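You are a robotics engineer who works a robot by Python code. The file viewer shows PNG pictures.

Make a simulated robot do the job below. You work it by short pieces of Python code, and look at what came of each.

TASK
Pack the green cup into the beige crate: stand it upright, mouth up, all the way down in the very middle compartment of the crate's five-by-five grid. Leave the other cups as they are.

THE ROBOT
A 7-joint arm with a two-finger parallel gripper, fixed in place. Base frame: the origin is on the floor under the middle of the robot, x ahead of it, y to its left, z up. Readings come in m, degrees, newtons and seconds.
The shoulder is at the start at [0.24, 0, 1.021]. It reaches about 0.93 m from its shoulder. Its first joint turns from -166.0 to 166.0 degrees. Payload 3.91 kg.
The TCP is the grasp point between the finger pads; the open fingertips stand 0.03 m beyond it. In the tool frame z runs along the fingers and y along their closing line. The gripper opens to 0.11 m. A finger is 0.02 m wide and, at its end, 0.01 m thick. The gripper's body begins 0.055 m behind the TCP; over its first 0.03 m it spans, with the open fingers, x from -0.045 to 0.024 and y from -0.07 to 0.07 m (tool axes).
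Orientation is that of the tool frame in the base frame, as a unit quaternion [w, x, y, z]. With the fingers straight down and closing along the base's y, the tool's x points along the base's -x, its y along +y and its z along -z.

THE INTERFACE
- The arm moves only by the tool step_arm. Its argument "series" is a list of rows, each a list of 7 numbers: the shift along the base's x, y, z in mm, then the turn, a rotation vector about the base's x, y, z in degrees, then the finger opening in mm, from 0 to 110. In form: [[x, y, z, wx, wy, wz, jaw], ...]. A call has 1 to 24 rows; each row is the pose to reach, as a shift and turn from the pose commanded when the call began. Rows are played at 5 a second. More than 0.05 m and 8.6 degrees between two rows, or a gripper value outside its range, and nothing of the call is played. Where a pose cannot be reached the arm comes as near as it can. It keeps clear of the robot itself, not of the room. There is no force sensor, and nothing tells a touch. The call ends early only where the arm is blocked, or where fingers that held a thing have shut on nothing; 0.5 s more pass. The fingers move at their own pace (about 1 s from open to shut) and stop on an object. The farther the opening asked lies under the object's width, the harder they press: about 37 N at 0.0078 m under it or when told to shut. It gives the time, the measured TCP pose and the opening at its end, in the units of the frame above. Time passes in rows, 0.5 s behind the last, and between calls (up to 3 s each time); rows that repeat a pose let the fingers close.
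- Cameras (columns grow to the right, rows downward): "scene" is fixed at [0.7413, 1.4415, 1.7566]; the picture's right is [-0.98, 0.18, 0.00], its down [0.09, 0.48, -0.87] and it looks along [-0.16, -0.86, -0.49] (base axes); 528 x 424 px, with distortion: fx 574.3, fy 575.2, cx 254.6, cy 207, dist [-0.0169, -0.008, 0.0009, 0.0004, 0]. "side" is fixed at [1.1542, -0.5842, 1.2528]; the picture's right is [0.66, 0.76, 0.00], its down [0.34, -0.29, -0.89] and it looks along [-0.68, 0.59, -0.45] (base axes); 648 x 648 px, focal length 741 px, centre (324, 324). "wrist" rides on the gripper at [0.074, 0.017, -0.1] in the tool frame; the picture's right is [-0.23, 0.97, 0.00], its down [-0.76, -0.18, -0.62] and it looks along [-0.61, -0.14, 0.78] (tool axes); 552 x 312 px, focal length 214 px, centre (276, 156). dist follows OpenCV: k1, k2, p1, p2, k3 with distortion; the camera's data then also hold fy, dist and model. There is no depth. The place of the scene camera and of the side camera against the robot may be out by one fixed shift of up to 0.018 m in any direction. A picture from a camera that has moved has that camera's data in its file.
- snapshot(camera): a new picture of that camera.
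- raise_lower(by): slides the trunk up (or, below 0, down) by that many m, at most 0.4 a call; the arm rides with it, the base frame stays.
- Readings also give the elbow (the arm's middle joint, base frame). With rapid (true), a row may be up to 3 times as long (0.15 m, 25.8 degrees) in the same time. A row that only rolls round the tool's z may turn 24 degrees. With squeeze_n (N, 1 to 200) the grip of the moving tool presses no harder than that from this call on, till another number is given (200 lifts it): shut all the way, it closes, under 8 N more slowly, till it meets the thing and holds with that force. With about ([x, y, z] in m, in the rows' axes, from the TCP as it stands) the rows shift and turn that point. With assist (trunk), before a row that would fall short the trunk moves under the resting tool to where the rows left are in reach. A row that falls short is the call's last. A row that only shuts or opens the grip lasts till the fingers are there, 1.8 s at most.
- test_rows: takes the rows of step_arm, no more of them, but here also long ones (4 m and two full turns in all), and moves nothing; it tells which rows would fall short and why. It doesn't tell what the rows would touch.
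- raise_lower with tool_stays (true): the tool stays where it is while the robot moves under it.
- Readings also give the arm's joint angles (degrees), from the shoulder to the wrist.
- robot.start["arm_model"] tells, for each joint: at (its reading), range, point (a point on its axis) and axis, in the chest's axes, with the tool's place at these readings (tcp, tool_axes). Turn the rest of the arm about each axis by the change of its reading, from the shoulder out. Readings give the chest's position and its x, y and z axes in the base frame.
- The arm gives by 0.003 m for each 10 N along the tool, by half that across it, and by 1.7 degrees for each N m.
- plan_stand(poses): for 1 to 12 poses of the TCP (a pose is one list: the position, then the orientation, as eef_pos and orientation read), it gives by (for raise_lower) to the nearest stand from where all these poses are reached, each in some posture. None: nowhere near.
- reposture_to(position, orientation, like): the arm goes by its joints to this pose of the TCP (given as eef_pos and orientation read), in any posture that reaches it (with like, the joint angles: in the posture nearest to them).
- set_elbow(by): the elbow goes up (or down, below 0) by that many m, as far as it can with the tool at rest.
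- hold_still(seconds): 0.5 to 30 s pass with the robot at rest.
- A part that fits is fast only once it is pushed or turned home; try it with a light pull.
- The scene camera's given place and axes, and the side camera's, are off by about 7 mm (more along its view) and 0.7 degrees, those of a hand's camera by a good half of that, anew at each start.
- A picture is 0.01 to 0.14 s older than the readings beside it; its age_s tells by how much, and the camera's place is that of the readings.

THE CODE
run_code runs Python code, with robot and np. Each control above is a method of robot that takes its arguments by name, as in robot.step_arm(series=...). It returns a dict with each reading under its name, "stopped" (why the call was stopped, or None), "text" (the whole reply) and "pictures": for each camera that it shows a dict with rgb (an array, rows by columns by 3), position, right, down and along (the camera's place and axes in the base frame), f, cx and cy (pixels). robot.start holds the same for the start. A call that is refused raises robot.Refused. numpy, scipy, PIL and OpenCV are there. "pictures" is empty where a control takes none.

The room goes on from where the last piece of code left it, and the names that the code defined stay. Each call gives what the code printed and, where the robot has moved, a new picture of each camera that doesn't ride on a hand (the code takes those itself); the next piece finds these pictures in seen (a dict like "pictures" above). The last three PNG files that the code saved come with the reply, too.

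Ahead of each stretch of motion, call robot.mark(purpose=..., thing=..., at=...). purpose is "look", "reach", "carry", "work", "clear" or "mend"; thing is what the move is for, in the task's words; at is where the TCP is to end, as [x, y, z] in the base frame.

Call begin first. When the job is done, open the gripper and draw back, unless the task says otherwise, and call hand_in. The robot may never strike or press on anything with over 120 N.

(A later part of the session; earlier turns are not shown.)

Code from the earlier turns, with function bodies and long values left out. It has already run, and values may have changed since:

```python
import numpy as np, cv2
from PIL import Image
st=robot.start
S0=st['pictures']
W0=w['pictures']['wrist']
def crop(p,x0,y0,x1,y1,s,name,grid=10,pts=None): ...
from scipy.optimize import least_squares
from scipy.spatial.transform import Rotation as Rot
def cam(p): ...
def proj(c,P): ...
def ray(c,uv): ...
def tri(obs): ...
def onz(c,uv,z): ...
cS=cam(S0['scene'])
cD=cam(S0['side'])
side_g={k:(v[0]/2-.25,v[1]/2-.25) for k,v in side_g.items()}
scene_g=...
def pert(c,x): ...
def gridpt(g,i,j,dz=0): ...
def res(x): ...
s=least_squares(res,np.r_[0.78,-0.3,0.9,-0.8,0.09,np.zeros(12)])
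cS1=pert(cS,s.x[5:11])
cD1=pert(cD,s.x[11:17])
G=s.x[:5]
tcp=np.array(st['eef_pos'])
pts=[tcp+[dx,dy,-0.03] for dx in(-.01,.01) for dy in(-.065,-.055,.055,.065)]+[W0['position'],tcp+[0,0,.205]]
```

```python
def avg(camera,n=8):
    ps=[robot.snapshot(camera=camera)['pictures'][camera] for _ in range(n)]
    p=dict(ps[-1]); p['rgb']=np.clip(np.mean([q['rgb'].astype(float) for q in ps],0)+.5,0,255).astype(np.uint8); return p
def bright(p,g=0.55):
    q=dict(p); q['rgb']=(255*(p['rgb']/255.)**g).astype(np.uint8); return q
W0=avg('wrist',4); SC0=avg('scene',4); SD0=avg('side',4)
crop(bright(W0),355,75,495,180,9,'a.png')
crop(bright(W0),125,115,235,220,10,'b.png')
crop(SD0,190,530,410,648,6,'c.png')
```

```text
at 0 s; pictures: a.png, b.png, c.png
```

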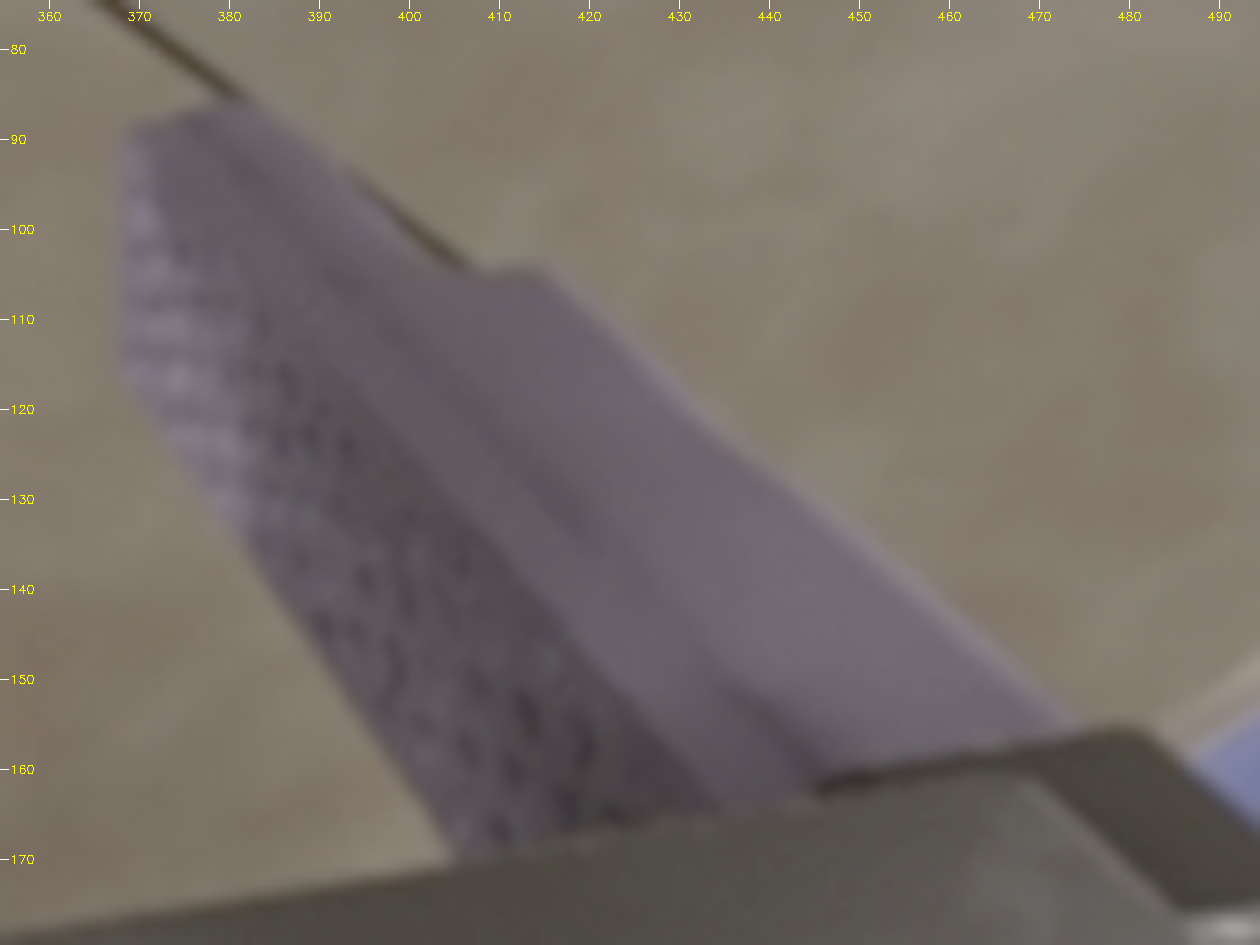

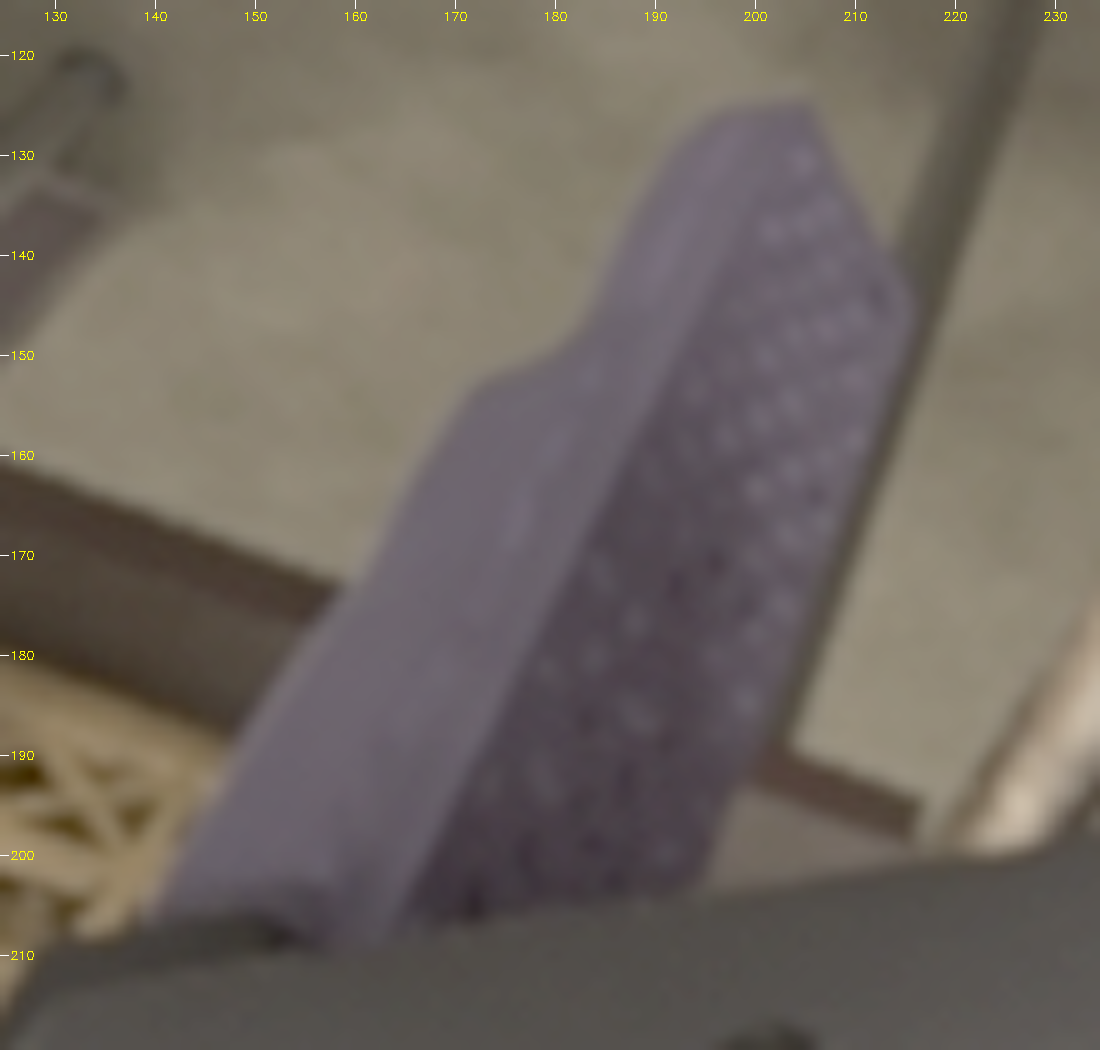

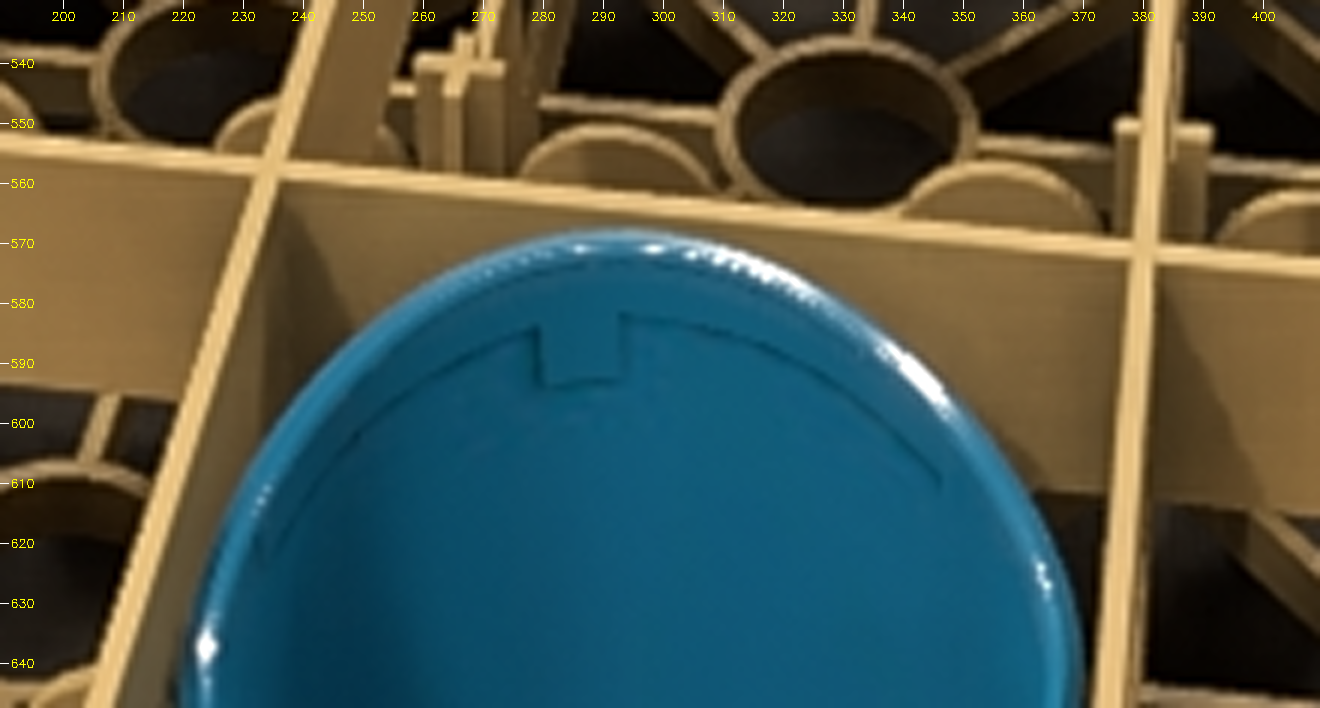

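```python
def Tof(r):
    q=r['orientation']; return Rot.from_quat([q[1],q[2],q[3],q[0]]).as_matrix(),np.array(r['eef_pos'],float)
R0,p0=Tof(st)
cW0=cam(W0)
cT=dict(cW0); cT['t']=R0.T@(cW0['t']-p0); cT['R']=cW0['R']@R0
print(cT['t'],cT['R'])
fobs=[((0.01,0.055,0.03),(368,88.3)),((-0.01,0.055,0.03),(367.3,116)),((0.01,-0.055,0.03),(205.3,124)),((-0.01,-0.055,0.03),(216.3,145.5))]
lobs=[((-0.01,0.055),(405,169)),((0.01,0.055),(435,164)),((-0.01,-0.055),(195,201.5)),((0.01,-0.055),(164.5,207))]
def fres(c,hw=0.01,zt=0.03):
    r=[]
    for P,uv in fobs: r+=list((proj(c,np.array([np.sign(P[0])*hw,P[1],zt]))[0]-uv)/0.7)
    for (x,y),uv in lobs:
        a,b=proj(c,np.array([[np.sign(x)*hw,y,0.03],[np.sign(x)*hw,y,-0.03]])); n=np.array([-(b-a)[1],(b-a)[0]]);n/=np.linalg.norm(n); r.append(n@(np.array(uv)-a)/0.7)
    return r
s=least_squares(lambda x:fres(pert(cT,x[:6]),0.01+x[6],0.03+x[7])+list(x[:3]/0.003)+list(x[3:6]/np.radians(0.3))+[x[6]/0.0005,x[7]/0.001],np.zeros(8))
print(s.x[:3],np.degrees(s.x[3:6]),s.x[6:],s.cost)
cT1=pert(cT,s.x[:6])
def onplane(c,uv,n,d):
    r=ray(c,uv);n=np.array(n,float);return c['t']+r*(d-n@c['t'])/(n@r)
for uv in [(368,88.3),(381,85.5),(386,87.5),(395,96),(405,104),(415,104),(432,121),(474,154.5),(197,125),(192,129),(183,147),(172,153),(160,173),(140,205)]:
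    print(uv,onplane(cT1,uv,[1,0,0],0.01)*1000)
rimD=[(521,260.5),(531,259.8),(541,259.8),(553,259),(564,258),(574,258),(581,260),(585,265),(584.5,272),(581,277),(575,281),(565,283.2),(556,282.6),(548.5,281),(539,276),(527.5,268),(523,263.5)]
rimS=[(180,289.5),(184,284),(189,280),(195,277.2),(201,276.6),(206,277.8),(210,281.5),(212.3,287.5),(211.8,292),(208.5,295.5),(202,297),(194.5,296),(187,294.2),(182,292.4)]
th=np.linspace(0,2*np.pi,721)
def rim(x,th=th):
    cx,cy,z,R,A,ph,k=x[:7]
    dz=A*np.cos(2*(th-ph))+x[7]*np.cos(th-ph); r=R+k*dz
    return np.stack([cx+r*np.cos(th),cy+r*np.sin(th),z+dz],1)
def cdist(uvs,curve):
    uvs=np.array(uvs,float);a=curve[:-1];b=curve[1:];d=b-a
    t=np.clip(((uvs[:,None]-a)*d).sum(2)/((d*d).sum(1)+1e-12),0,1)
    e=uvs[:,None]-(a+t[...,None]*d);n=np.linalg.norm(e,axis=2);i=n.argmin(1);k=np.arange(len(uvs))
    return n[k,i]*np.sign(e[k,i,0]*d[i,1]-e[k,i,1]*d[i,0])
for ph in (0,0.8,1.6,2.4):
    s=least_squares(lambda x:np.r_[cdist(rimD,proj(cD1,rim(x))),cdist(rimS,proj(cS1,rim(x))+x[8:10]),x[8:10]/2,(x[6]-0.1)/0.1],[0.66,0.25,0.878,0.042,0.006,ph,0.1,0,0,0],x_scale=[.001]*5+[.1,.1,.001,1,1])
    print(s.x,np.degrees(s.x[5]),s.cost)
```

```text
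[ 0.0739  0.014  -0.0995] [[-0.2264  0.974  -0.0029]
 [-0.7622 -0.179  -0.6221]
 [-0.6065 -0.1386  0.7829]]
[-0.0015 -0.004  -0.0013] [ 0.047  -0.1706  0.0759] [-0.0005  0.0001] 3.3634356403059082
(368, 88.3) [10.     54.8844 30.0158]
(381, 85.5) [10.     62.6763 29.9958]
(386, 87.5) [10.     64.0446 25.864 ]
(395, 96) [10.     63.9689 13.2399]
(405, 104) [10.     64.5246  2.6944]
(415, 104) [10.     68.4735  0.7545]
(432, 121) [ 10.      67.4694 -16.2792]
(474, 154.5) [ 10.      68.4047 -40.8076]
(197, 125) [ 10.     -61.2615  30.518 ]
(192, 129) [ 10.     -63.612   26.0511]
(183, 147) [ 10.     -62.5547   4.7742]
(172, 153) [ 10.     -68.1752   0.4702]
(160, 173) [ 10.     -67.9868 -16.9998]
(140, 205) [ 10.     -68.2165 -38.2384]
[ 0.6611  0.2497  0.8782  0.0413  0.0062  0.9827  0.0473 -0.      0.1601
  0.0775] 56.304720640705014 0.7214348642637352
[ 0.6611  0.2497  0.8782  0.0413  0.0062  0.9827  0.0473 -0.      0.1601
  0.0775] 56.30471994134897 0.721434864265214
[ 0.6611  0.2497  0.8782  0.0413  0.0062  0.9827  0.0473 -0.      0.1601
  0.0775] 56.30472186551623 0.7214348642668019
[ 0.6609  0.2503  0.878   0.0412 -0.0062  2.553   0.0601  0.0003  0.0549
 -0.1131] 146.27526984971954 0.560247881630513
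at 0 s; pictures: none, as the robot has not moved
```

```python
RIM=np.array([0.6611,0.2497,0.8782,0.0413,0.0062,0.9827,0.0473,0])
im=SD0['rgb'].astype(float); g=(im[...,1]-im[...,2])
def edges(v,x0=510,x1=600):
    row=g[v,x0:x1]; bg=np.median(np.r_[row[-8:]]); 
    idx=np.where(row>45)[0]; 
    # the longest run
    runs=np.split(idx,np.where(np.diff(idx)>1)[0]+1); r=max(runs,key=len); a,b=r[0],r[-1]
    L=a-(row[a]-45)/(row[a]-row[a-1]); Rr=b+(row[b]-45)/(row[b]-row[b+1]); return L+x0,Rr+x0
def tang(c,uv,ax):
    d=ray(c,uv); t=((ax-c['t'][:2])@d[:2])/(d[:2]@d[:2]); P=c['t']+t*d; return np.linalg.norm(P[:2]-ax)*1000,P[2]*1000
for v in range(264,346,4):
    L,Rr=edges(v); print(v,round(L,1),round(Rr,1),np.round(tang(cD1,(L,v),RIM[:2]),1),np.round(tang(cD1,(Rr,v),RIM[:2]),1))
bot=[(524,343),(530,347),(538,349.6),(547,350.5),(555,349.5),(560,346.5)]
circ=lambda c,r,z:np.stack([c[0]+r*np.cos(th),c[1]+r*np.sin(th),z+0*th],1)
s=least_squares(lambda x:cdist(bot,proj(cD1,circ(RIM[:2],x[0],x[1]))),[0.027,0.765]);print(s.x,s.cost)
bD=[(223,645),(225,632),(233,612),(245,594),(258,581),(272,573.5),(286,570.5),(299,570.7),(312,573),(324,578.5),(341,590),(354,606),(363,625),(367,643)]
def brim(x): return rim(np.r_[x[:3],0.0413,0.0062,x[3],0.047,0])
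bS=[(91.5,176),(94,172),(99,171),(105,171.5),(111,172.8),(116.3,174.3),(113,177.5)]
for ph in(2.0,2.4,2.8):
    s=least_squares(lambda x:np.r_[cdist(bD,proj(cD1,brim(x))),cdist(bS,proj(cS1,brim(x)))],np.r_[gridpt(G,3.5,0.5),ph],x_scale=[.001]*3+[.1]);print(s.x,s.cost,gridpt(G,3.5,0.5))
# floor rings
for (i,j),uv in [((2.5,0.5),(330.5,551)),((2.5,-0.5),(438.5,561))]:
    print(tang(cD1,uv,gridpt(G,i,j)[:2]))
crop(bright(SD0,0.8),80,380,420,600,4,'a.png',grid=20,pts=proj(cD1,np.array([gridpt(G,i,j) for i in(1,2) for j in (1,2)]+[gridpt(G,1.5,1.5,-0.125)])))
```

```text
264 519.5 586.2 [ 42.8 877.7] [ 41.4 888.4]
268 519.5 587.0 [ 42.1 872. ] [ 43.2 883.1]
272 519.5 586.1 [ 41.4 866.2] [ 43.  877.4]
276 519.3 584.7 [ 41.  860.4] [ 42.  871.5]
280 519.4 582.9 [ 40.2 854.6] [ 40.7 865.6]
284 519.6 581.7 [ 39.3 848.7] [ 40.  859.7]
288 519.7 580.7 [ 38.4 842.9] [ 39.7 853.9]
292 519.9 579.4 [ 37.5 837. ] [ 38.9 847.9]
296 520.3 578.0 [ 36.3 831.1] [ 38.  841.9]
300 520.7 576.4 [ 35.1 825.2] [ 36.8 835.8]
304 521.0 574.8 [ 34.  819.3] [ 35.6 829.7]
308 521.4 573.2 [ 32.8 813.3] [ 34.5 823.5]
312 521.7 571.2 [ 31.6 807.4] [ 32.8 817.2]
316 521.9 569.8 [ 30.7 801.3] [ 31.8 811. ]
320 522.1 568.2 [ 29.6 795.3] [ 30.7 804.7]
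324 522.1 566.7 [ 29.  789.1] [ 29.6 798.4]
328 522.1 565.3 [ 28.3 783. ] [ 28.6 792.1]
332 521.6 564.1 [ 28.1 776.7] [ 27.9 785.8]
336 521.3 563.0 [ 27.8 770.4] [ 27.3 779.5]
340 521.6 562.1 [ 26.7 764.2] [ 27.  773.2]
344 524.4 560.9 [ 22.2 758.5] [ 26.3 766.8]
[0.0264 0.766 ] 0.0718088852977174
[ 0.917  -0.3982  0.9038  2.577 ] 1.1314607619168955 [ 0.916  -0.3972  0.9088]
[ 0.917  -0.3982  0.9038  2.577 ] 1.1314607619168793 [ 0.916  -0.3972  0.9088]
[ 0.917  -0.3982  0.9038  2.577 ] 1.1314607619168875 [ 0.916  -0.3972  0.9088]
(np.float64(9.39742570313613), np.float64(876.9028056492186))
(np.float64(8.023864686598765), np.float64(877.3497785396894))
at 0 s; pictures: a.png
```

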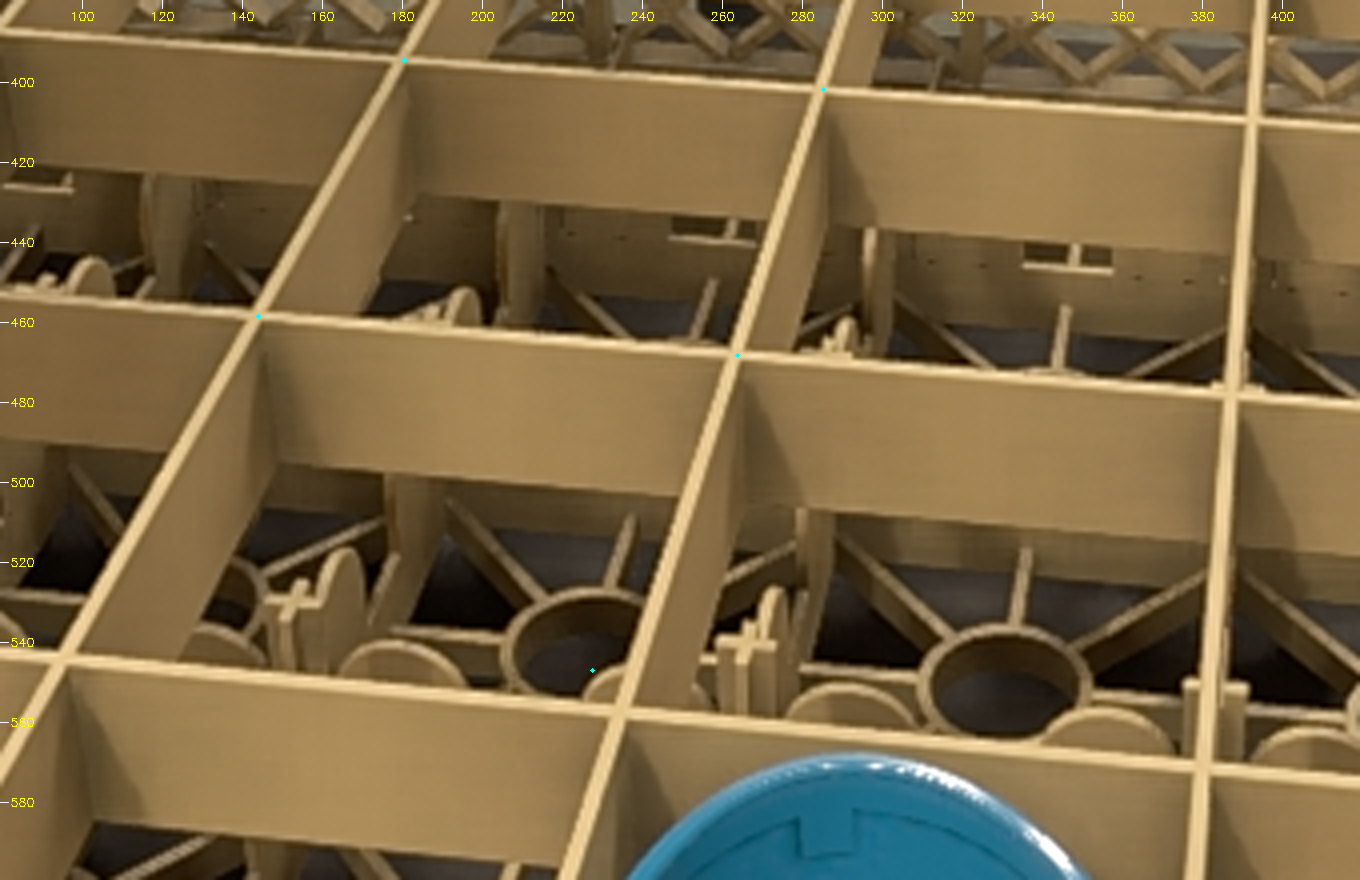

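```python
prof_z=np.array([-114,-112,-106,-99,-90,-80,-70,-60,-50,-40,-30,-20,-10,0,6])/1000.
prof_r=np.array([24.5,26.4,27.3,27.7,28.5,30.0,31.6,33.4,35.5,37.4,39.1,40.3,41.5,42.4,42.7])/1000.
def silres(c,uvs,C,axis=np.array([0,0,1.])):
    out=[]
    zz=np.linspace(-0.114,-0.004,111); rr=np.interp(zz,prof_z,prof_r)
    for uv in uvs:
        d=ray(c,uv); t=(zz-(c['t']-C)@axis)/(d@axis); P=c['t']+t[:,None]*d-(C+zz[:,None]*axis)
        out.append((np.linalg.norm(P,axis=1)-rr).min())
    return np.array(out)
silD=[]
for v in range(272,340,8):
    L,Rr=edges(v); silD+=[(L,v),(Rr,v)]
silW0=[(257.5,181),(278.3,183),(268,172.8),(254.5,192),(279,189),(261,175),(275,175)]
def unpack(x):
    return dict(S=pert(cS,np.r_[x[0:3]+x[12:15],x[3:6]]),D=pert(cD,np.r_[x[6:9]+x[12:15],x[9:12]]),T=pert(cT,x[15:21]),G=x[21:26],RIM=np.r_[x[26:32],0.047,0])
def wcam(T,R,p):
    c=dict(T);c['t']=p+R@T['t'];c['R']=T['R']@R.T;return c
extra=[]
def allres(x):
    m=unpack(x);r=[]
    for o in(0,6): r+=list(x[o:o+3]/0.007)+list(x[o+3:o+6]/np.radians(0.6))
    r+=list(x[12:15]/0.008)+list(x[15:18]/0.003)+list(x[18:21]/np.radians(0.3))
    for k,uv in scene_g.items(): r+=list((proj(m['S'],gridpt(m['G'],*k))[0]-uv)/0.5)
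    for k,uv in side_g.items(): r+=list((proj(m['D'],gridpt(m['G'],*k))[0]-uv)/0.5)
    r+=list(cdist(rimD,proj(m['D'],rim(m['RIM'])))/0.5)+list(cdist(rimS,proj(m['S'],rim(m['RIM'])))/0.5)
    r+=fres(m['T'],0.0095,0.03)
    r+=list(silres(wcam(m['T'],R0,p0),silW0,m['RIM'][:3])/0.003)
    r+=list((proj(m['S'],p0+R0@[0,0.0625,0.03])[0]-(361.5,247.8))/0.7)+list((proj(m['S'],p0+R0@[0,-0.055,0.03])[0]-(344.4,220.7))/0.7)
    for f in extra: r+=list(f(m,x))
    return np.array(r)
x0=np.r_[np.zeros(21),G,RIM[:6]]
s=least_squares(allres,x0,x_scale=0.001); X=s.x; M=unpack(X)
sd=np.sqrt(np.diag(np.linalg.inv(s.jac.T@s.jac)))
print(s.cost,M['G'],np.degrees(M['G'][3]),M['RIM'],sd[21:32]); print(X[:21])
print('red',onz(M['S'],(190,342),M['RIM'][2]),onz(M['S'],(106,273),M['RIM'][2]),'panel',onz(M['S'],(247,255),0.02),onz(M['S'],(212,277),0.02))
def grasp_R(az,tilt):
    e=np.array([np.cos(az),np.sin(az),0]); up=np.array([0,0,1.])
    z=-np.cos(tilt)*up-np.sin(tilt)*e; y=np.cos(tilt)*e-np.sin(tilt)*up
    return np.stack([np.cross(y,z),y,z],1)
def quat(R):
    q=Rot.from_matrix(R).as_quat();return [q[3],q[0],q[1],q[2]]
TILT=np.radians(5.5)
def grasp_pose(C,az):
    R=grasp_R(az,TILT); e=np.array([np.cos(az),np.sin(az),0])
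    tip=C+e*(0.0403-0.0013)+[0,0,-0.018]
    return R,tip-0.03*R[:,2]
Rg,pg=grasp_pose(M['RIM'][:3],M['RIM'][5]); Rp,pp=grasp_pose(M['G'][:3]+[0,0,-0.006],M['G'][3]+np.pi/4)
print(pg,pp)
def row(Rc,pc,R,p,jaw): return list((p-pc)*1000)+list(np.degrees(Rot.from_matrix(R@Rc.T).as_rotvec()))+[jaw]
rows=[row(R0,p0,Rg,pg-0.07*Rg[:,2],36),row(R0,p0,Rg,pg,36),row(R0,p0,Rg,pg+[0,0,0.19],0),row(R0,p0,Rp,pp+[0,0,0.16],0),row(R0,p0,Rp,pp,0)]
print(robot.test_rows(series=[[float(a) for a in r] for r in rows])['text'])
```

```text
23.26595512791341 [ 0.7356 -0.3212  0.9008 -0.8399  0.0918] -48.12515915187559 [0.6708 0.2483 0.8702 0.0412 0.0062 0.986  0.047  0.    ] [0.0032 0.0039 0.0028 0.0042 0.0005 0.002  0.0022 0.0026 0.0003 0.0003
 0.0275]
[ 0.0027 -0.0043  0.0008 -0.0068  0.0205  0.0016  0.0028  0.0035 -0.0058
  0.0028 -0.0001  0.0011  0.0072 -0.0011 -0.0066 -0.0014 -0.0038 -0.0011
  0.0022 -0.0054  0.0025]
red [0.7027 0.4474 0.8702] [0.8991 0.1489 0.8702] panel [ 0.2934 -1.1512  0.02  ] [ 0.5052 -0.9765  0.02  ]
[0.6939 0.2832 0.882 ] [ 0.7774 -0.3235  0.9067]
every row is in reach
at 0 s; pictures: scene, side
```

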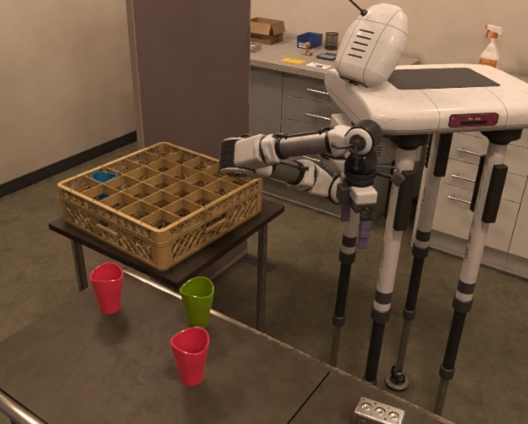

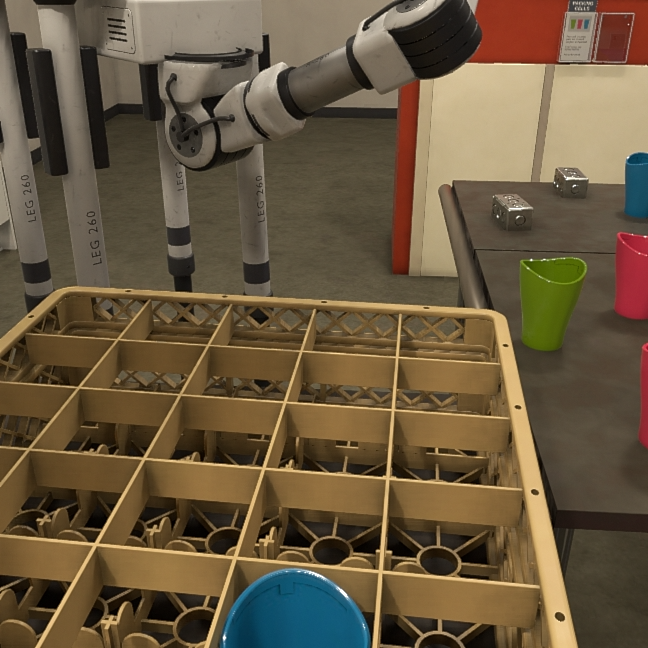

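```python
CMD=dict(R=R0.copy(),p=p0.copy(),jaw=110.)
def bez(P,t):
    P=[np.array(p,float) for p in P]
    while len(P)>1: P=[(1-t)*a+t*b for a,b in zip(P[:-1],P[1:])]
    return P[0]
def ease(n,ramp=0.3):
    t=(np.arange(n)+.5)/n; v=np.sin(np.pi/2*np.clip(np.minimum(t,1-t)/ramp,0,1)); return np.cumsum(v)/v.sum()
def plan(ctrl,R,jaw,n,rs=(0,1),js=(0,1),ramp=0.3,dense=None):
    pts=dense if dense is not None else np.array([bez([CMD['p']]+list(ctrl),t) for t in np.linspace(0,1,400)])
    L=np.r_[0,np.cumsum(np.linalg.norm(np.diff(pts,axis=0),axis=1))]; L=L/max(L[-1],1e-9)
    rv=Rot.from_matrix(R@CMD['R'].T).as_rotvec(); out=[]
    for u in ease(n,ramp):
        p=np.array([np.interp(u,L,pts[:,k]) for k in range(3)])
        a=np.clip((u-rs[0])/(rs[1]-rs[0]),0,1); b=np.clip((u-js[0])/(js[1]-js[0]),0,1)
        out.append((Rot.from_rotvec(rv*a).as_matrix()@CMD['R'],p,CMD['jaw']+(jaw-CMD['jaw'])*b))
    return out
def torows(poses): return [[float(a) for a in row(CMD['R'],CMD['p'],R,p,float(np.clip(j,0,110)))] for R,p,j in poses]
def play(poses,**kw):
    r=robot.step_arm(series=torows(poses),**kw)
    CMD['R'],CMD['p'],CMD['jaw']=poses[-1]
    print(r['text']); Rm,pm=Tof(r); print('stopped',r['stopped'],'err mm',(pm-CMD['p'])*1000,'deg',np.degrees(Rot.from_matrix(Rm@CMD['R'].T).as_rotvec())); return r
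ph_=pg-0.055*Rg[:,2]
P=plan([p0+[0.17,-0.02,-0.02],ph_+[-0.03,0.005,0.11],ph_],Rg,30,15,rs=(0,0.92),js=(0,0.85))
rw=np.array(torows(P)); print(np.linalg.norm(np.diff(rw[:,:3],axis=0),axis=1).max(),np.linalg.norm(np.diff(rw[:,3:6],axis=0),axis=1).max())
t=robot.test_rows(series=torows(P))['text'];print(t)
assert 'every row' in t
robot.mark(purpose='reach',thing='green cup',at=[float(a) for a in pg])
r1=play(P)
W1=avg('wrist',4);SD1=avg('side',4);SC1=avg('scene',4)
R1,p1=Tof(r1); c=cam(W1); print(R1.T@(c['t']-p1),c['R']@R1)
crop(bright(W1,0.7),130,20,400,220,5,'a.png',grid=20,pts=proj(wcam(M['T'],R1,p1),rim(M['RIM'])[::20]))
ft=lambda R,p,w:np.array([p+R@[dx,s*(w/2+dy),0.03] for dx in(-.0095,.0095) for s in(-1,1) for dy in(0,0.0085)])
crop(bright(SD1,0.7),510,160,648,300,8,'b.png',pts=proj(M['D'],ft(R1,p1,r1['grip_width'])))
crop(bright(SC1,0.7),150,220,230,310,12,'c.png',pts=proj(M['S'],ft(R1,p1,r1['grip_width'])))
```

```text
37.52516515932896 3.1356726788498968
every row is in reach
time_s: 3.4
eef_pos: [0.6968, 0.2855, 0.9369]
orientation: [-0.015, 0.287, 0.957, -0.045]
grip_width: 0.0292
joint angles: [11.8, 102.5, -85.4, 87.2, 104.3, -100.2, 110.2]
elbow: [0.5907, -0.0378, 1.1001]
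joints allow a turn about the tool's z of: [70.0, -280.0]
trunk travel left (down, up): [-0.536, 0.147]
chest position: [0.1395, -0.0002, 1.0207]
chest axes: [[1.0, 0.0, -0.0001], [0.0, 1.0, 0.0], [0.0001, 0.0, 1.0]]
stopped None err mm [-0.0567 -2.1024  0.123 ] deg [0.1461 0.1011 0.1087]
[ 0.0739  0.0161 -0.0991] [[-0.2269  0.9739  0.0005]
 [-0.7604 -0.1768 -0.625 ]
 [-0.6086 -0.1422  0.7806]]
at 3 s; pictures: scene, side, a.png, b.png, c.png
```

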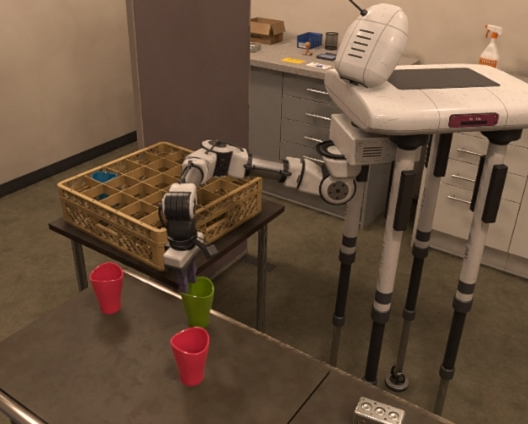

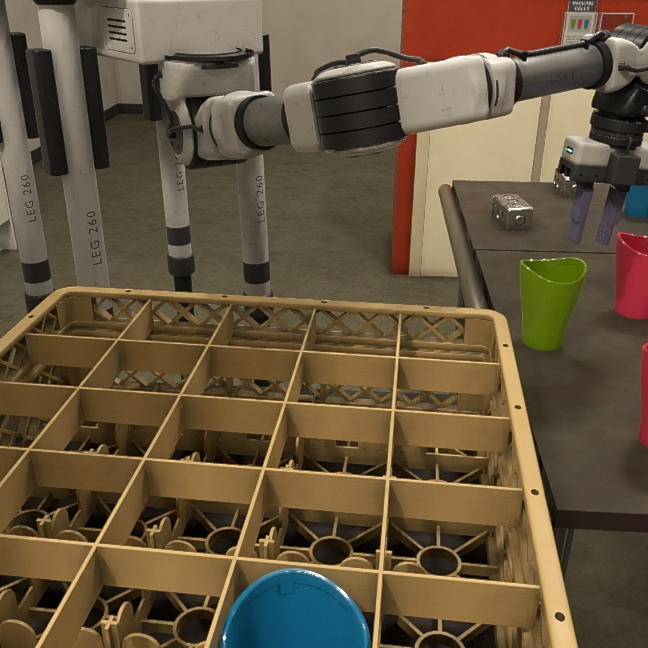

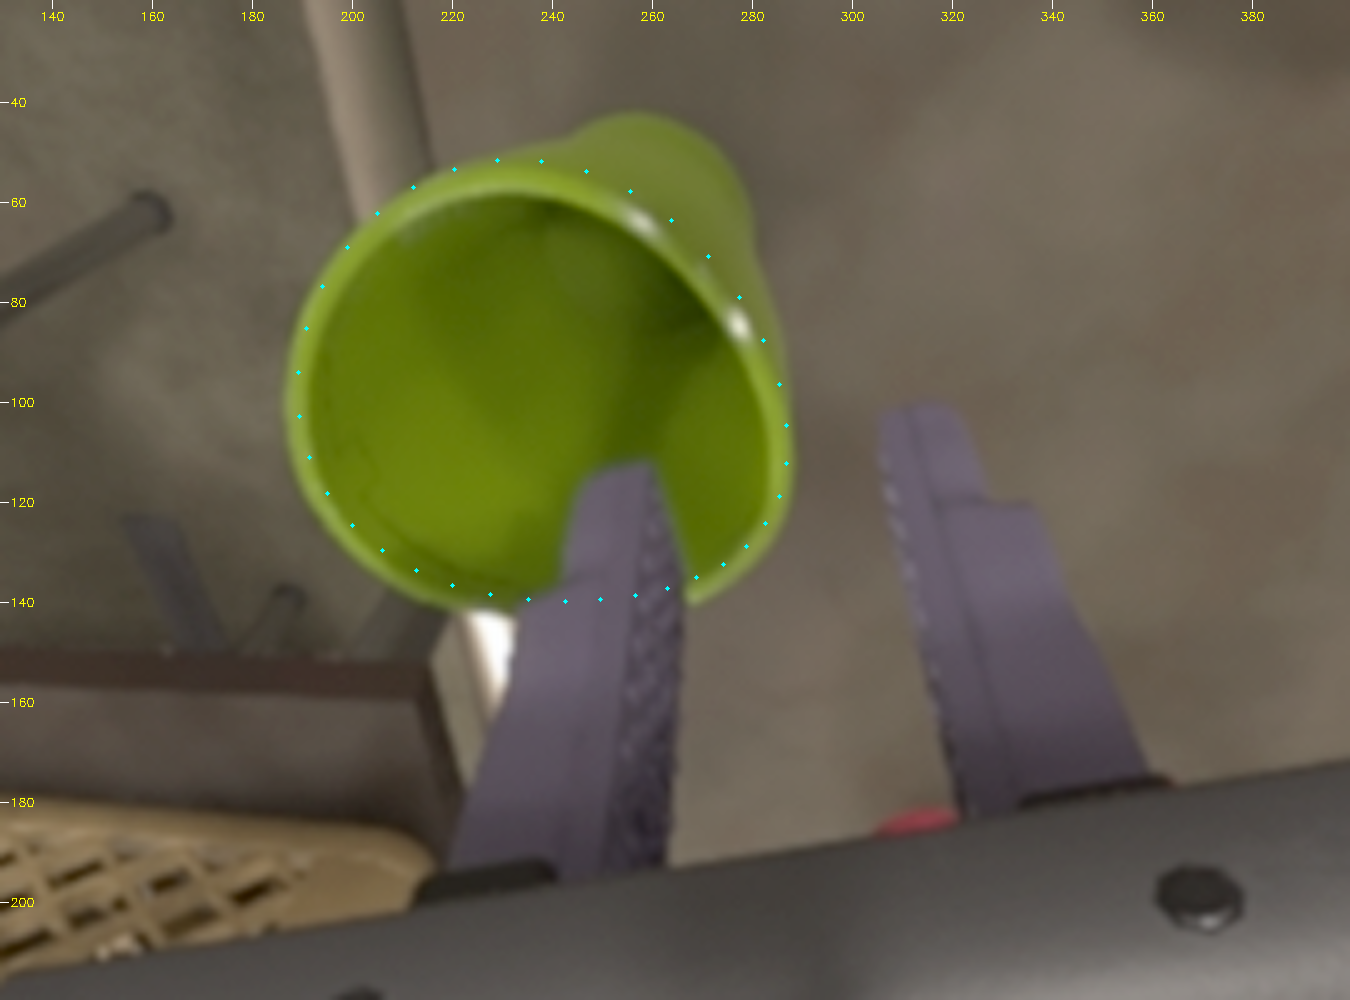

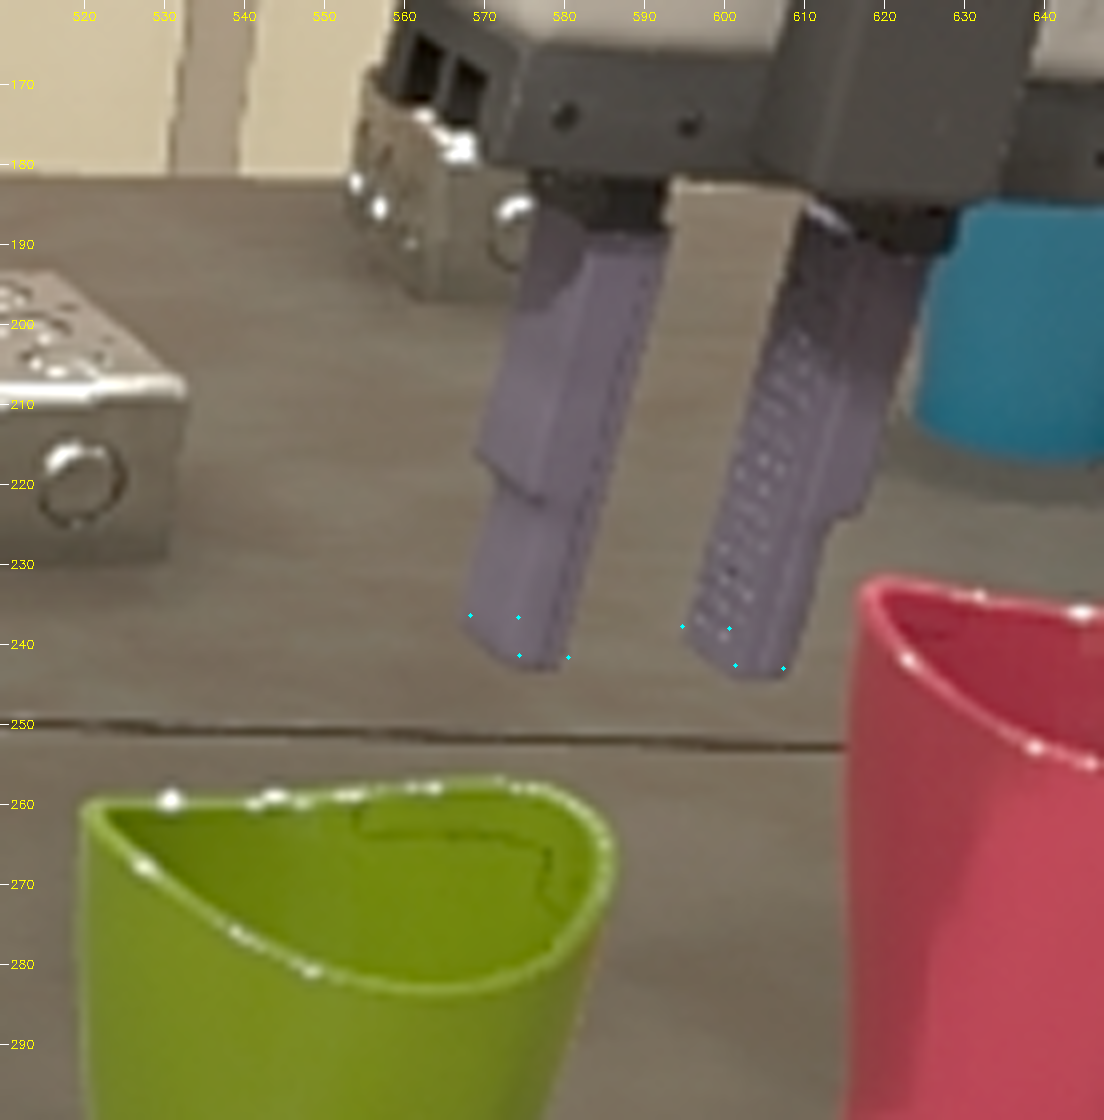

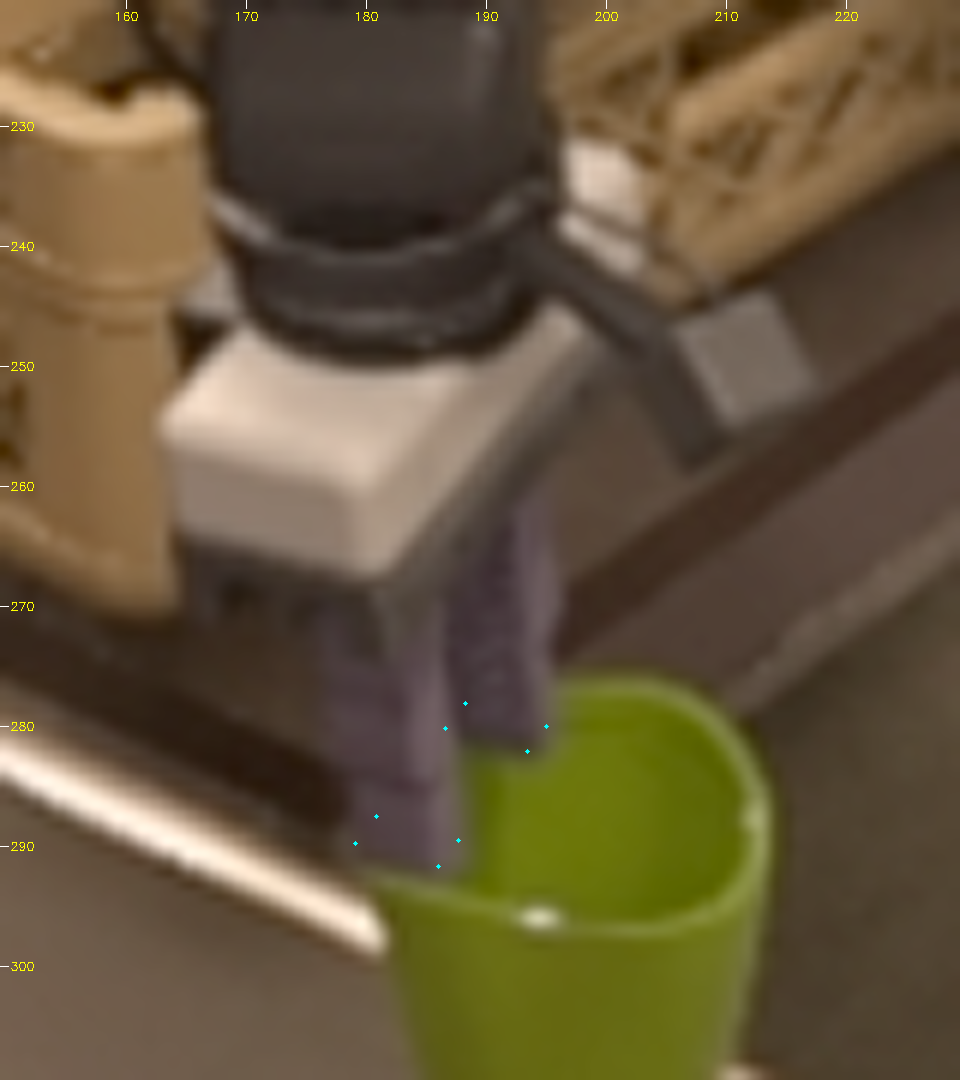

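```python
from scipy.ndimage import map_coordinates
def ridge(p,curve,idx,chan,half=5):
    im=chan(p['rgb'].astype(float)); out=[]
    for i in idx:
        a=curve[i]; d=curve[(i+1)%(len(curve)-1)]-curve[i-1 if i else -2]; n=np.array([-d[1],d[0]]); n/=np.linalg.norm(n)
        s_=np.linspace(-half,half,10*half+1); v=map_coordinates(im,[(a[1]+s_*n[1]),(a[0]+s_*n[0])],order=3)
        k=v.argmax(); thr=v[k]-0.35*(v[k]-max(v[:k+1].min(),v[k:].min()))
        if 0<k<len(v)-1:
            lo=k;hi=k
            while lo>0 and v[lo-1]>thr: lo-=1
            while hi<len(v)-1 and v[hi+1]>thr: hi+=1
            out.append(a+n*(s_[lo]+s_[hi])/2)
    return np.array(out)
TN=dict(cT); TN['t']=np.array([0.074,0.0168,-0.0997]); 
Rn=(cW0['R']@R0+cam(W1)['R']@R1)/2; U,_,Vt=np.linalg.svd(Rn); TN['R']=U@Vt
def toolpose(p):
    c=cam(p); R=c['R'].T@TN['R']; return R,c['t']-R@TN['t']
R0c,p0c=toolpose(W0);R1c,p1c=toolpose(W1)
print(p0c-p0,p1c-CMD['p'],p1c-p1)
px=lambda X,Y:(130+X/5-.5,20+Y/5-.5)
rimW1=[px(*a) for a in [(297,400),(308,330),(340,265),(400,210),(460,186),(520,182),(580,192),(640,222),(700,275),(738,324),(768,390),(781,460),(772,520),(745,565),(705,595),(440,600),(390,573),(345,525),(310,465)]]
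silW1=[px(*a) for a in [(575,135),(605,117),(640,112),(690,127),(730,162),(750,205),(762,280),(778,340)]]
w1=0.0295
fobs+=[((0.01,w1/2,0.03),px(879,408)),((0.01,-w1/2,0.03),px(655,457))]
lobs+=[((-0.01,-w1/2),px(668,855)),((0.01,-w1/2),px(603,865)),((0.01,w1/2),px(962,805))]
sp=lambda X,Y:(510+X/8-.5,160+Y/8-.5)
def e1(m,x):
    r=[];R=R1c;p=p1c
    c=wcam(m['T'],R,p)
    r+=list(cdist(rimW1,proj(c,rim(m['RIM'])))/0.8)+list(silres(c,silW1,m['RIM'][:3])/0.0015)
    for P,uv in [((-0.0095,-w1/2,0.03),sp(562,670)),((0.0095,w1/2,0.03),sp(682,642)),((0.0095,-w1/2-0.008,0.03),sp(461,628)),((-0.0095,w1/2+0.008,0.03),sp(785,682))]:
        r+=list((proj(m['D'],p+R@P)[0]-uv)/0.6)
    r+=list((proj(m['S'],p+R@[0,w1/2+0.008,0.03])[0]-(150+400/12-.5,220+866/12-.5))/0.6)
    return r
p0_read=p0.copy(); R0,p0=R0c,p0c
extra=[e1]
s=least_squares(allres,X,x_scale=0.001); X=s.x; M=unpack(X)
sd=np.sqrt(np.diag(np.linalg.inv(s.jac.T@s.jac)))
print(s.cost,len(s.fun),M['G'],np.degrees(M['G'][3]),M['RIM'],np.degrees(M['RIM'][5]),sd[21:32]); print(X[:21]); print(np.round(e1(M,X),1)); print(M['T']['t'])
crop(bright(W1,0.7),170,30,340,170,7,'a.png',grid=20,pts=np.r_[proj(wcam(M['T'],R1c,p1c),rim(M['RIM'])[::20]),proj(wcam(M['T'],R1c,p1c),ft(R1c,p1c,w1))])
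for uv in [px(879,408),px(950,400),px(965,425),px(988,495),px(1035,505),px(592,468),px(575,500),px(560,590),px(520,605)]: print(onplane(M['T'],uv,[1,0,0],0.0095)*1000)
print(grasp_pose(M['RIM'][:3],M['RIM'][5])[1],pg)
```

```text
[-0.     -0.0026 -0.0003] [-0.0004 -0.0031 -0.0003] [-0.0004 -0.001  -0.0004]
44.34686277245706 181 [ 0.7357 -0.323   0.9038 -0.8415  0.0915] -48.215300300759296 [0.6719 0.2453 0.8729 0.041  0.0059 0.9812 0.047  0.    ] 56.21857968754881 [0.0021 0.0025 0.001  0.0036 0.0004 0.0003 0.0004 0.0004 0.0002 0.0003
 0.0248]
[ 0.0024 -0.0064  0.0007 -0.0072  0.0164  0.0004  0.0023  0.004  -0.0049
  0.0025 -0.0001 -0.0004  0.0062 -0.0031 -0.0054 -0.0013 -0.0029 -0.0007
  0.0072 -0.0091  0.0047]
[ 0.5 -0.  -0.7 -0.5  0.   0.5  0.   0.1  0.3  0.1  0.6  0.6  0.2 -0.7
 -1.5 -1.  -0.2  1.7  1.4  0.2  0.5  0.4  0.2  0.2  0.2 -0.3 -0.3  0.4
  0.  -0.6 -0.7  1.6 -0.  -1.5 -0.2  0.6  0.6]
[ 0.0726  0.0111 -0.1003]
[ 9.5    15.5481 31.1579]
[ 9.5    24.4892 29.06  ]
[ 9.5    25.1505 21.5169]
[ 9.5    24.8137  4.2939]
[ 9.5    29.0759  0.3768]
[  9.5   -23.922  31.872]
[  9.5    -25.3643  23.665 ]
[  9.5    -24.5948   2.4555]
[  9.5    -29.247    0.9647]
[0.6952 0.2801 0.8847] [0.6939 0.2832 0.882 ]
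at 3 s; pictures: a.png
```

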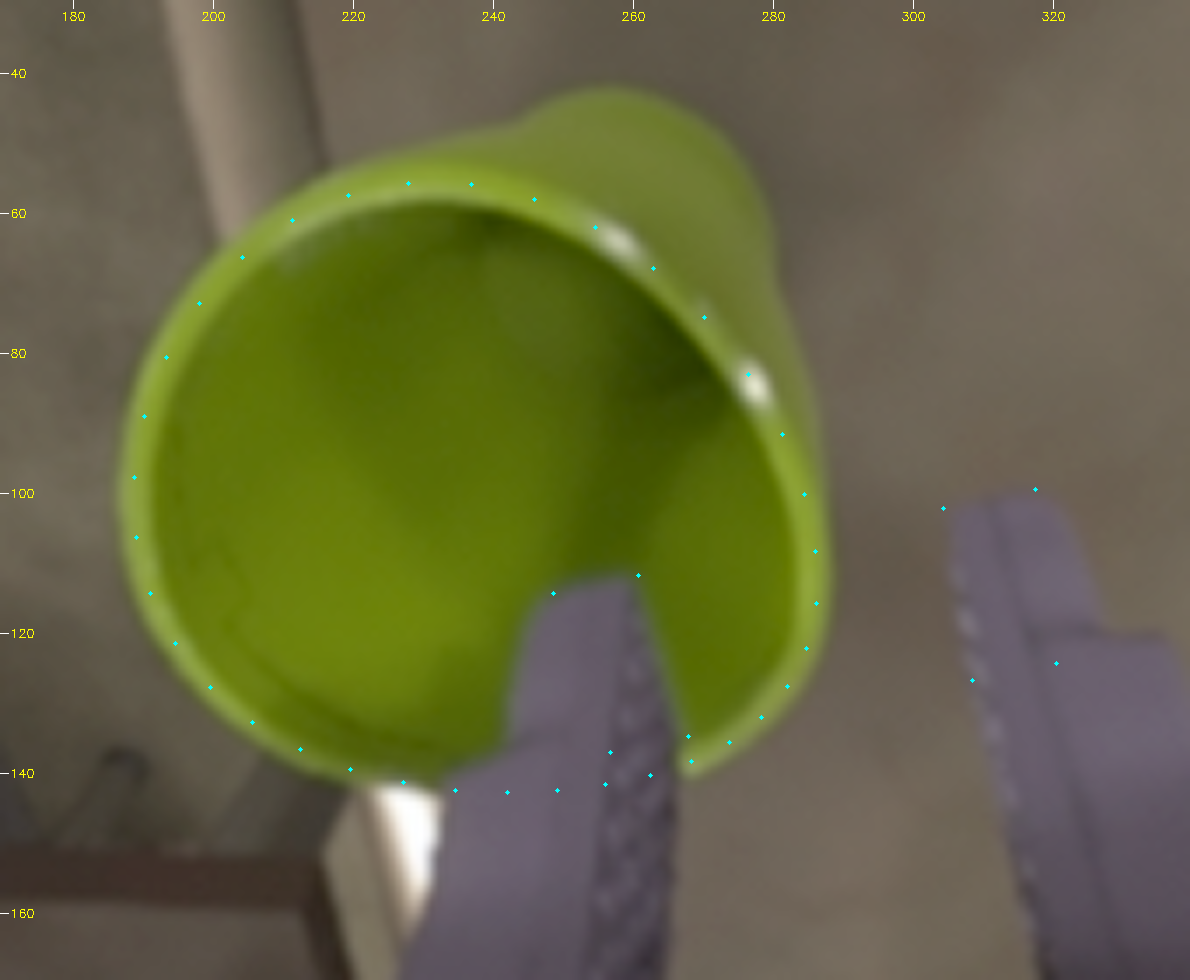

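```python
CMD['R'],CMD['p']=R1c.copy(),p1c.copy()
TILT=np.radians(6)
def grasp_pose(C,az):
    R=grasp_R(az,TILT); e=np.array([np.cos(az),np.sin(az),0])
    tip=C+e*(0.0405-0.0019)+[0,0,-0.0165]
    return R,tip-0.03*R[:,2]
Rg,pg=grasp_pose(M['RIM'][:3],M['RIM'][5])
P=plan([pg],Rg,18,5,ramp=0.4)+[(Rg,pg,0)]
robot.mark(purpose='reach',thing='green cup',at=[float(a) for a in pg])
r2=play(P,squeeze_n=25)
W2=avg('wrist',4);SD2=avg('side',4)
R2,p2=toolpose(W2);print(p2-pg)
crop(bright(W2,0.7),110,30,350,220,5,'a.png',grid=20,pts=proj(wcam(M['T'],R2,p2),rim(M['RIM'])[::20]))
crop(bright(SD2,0.7),505,220,625,365,8,'b.png',pts=np.r_[proj(M['D'],rim(M['RIM'])[::30]),silD,bot])
```

```text
time_s: 6.4
eef_pos: [0.6936, 0.2838, 0.887]
orientation: [-0.014, 0.289, 0.956, -0.048]
grip_width: 0.0039
joint angles: [12.7, 99.1, -88.9, 90.1, 101.1, -96.4, 111.4]
elbow: [0.5927, -0.0451, 1.0786]
joints allow a turn about the tool's z of: [60.0, -280.0]
trunk travel left (down, up): [-0.536, 0.147]
chest position: [0.1394, -0.0002, 1.0209]
chest axes: [[1.0, 0.0, 0.0], [0.0, 1.0, 0.0], [0.0, 0.0, 1.0]]
stopped None err mm [-1.5504  3.7975  0.781 ] deg [ 0.1921 -0.1954  0.1441]
[-0.0008  0.0003  0.001 ]
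at 6 s; pictures: scene, side, a.png, b.png
```

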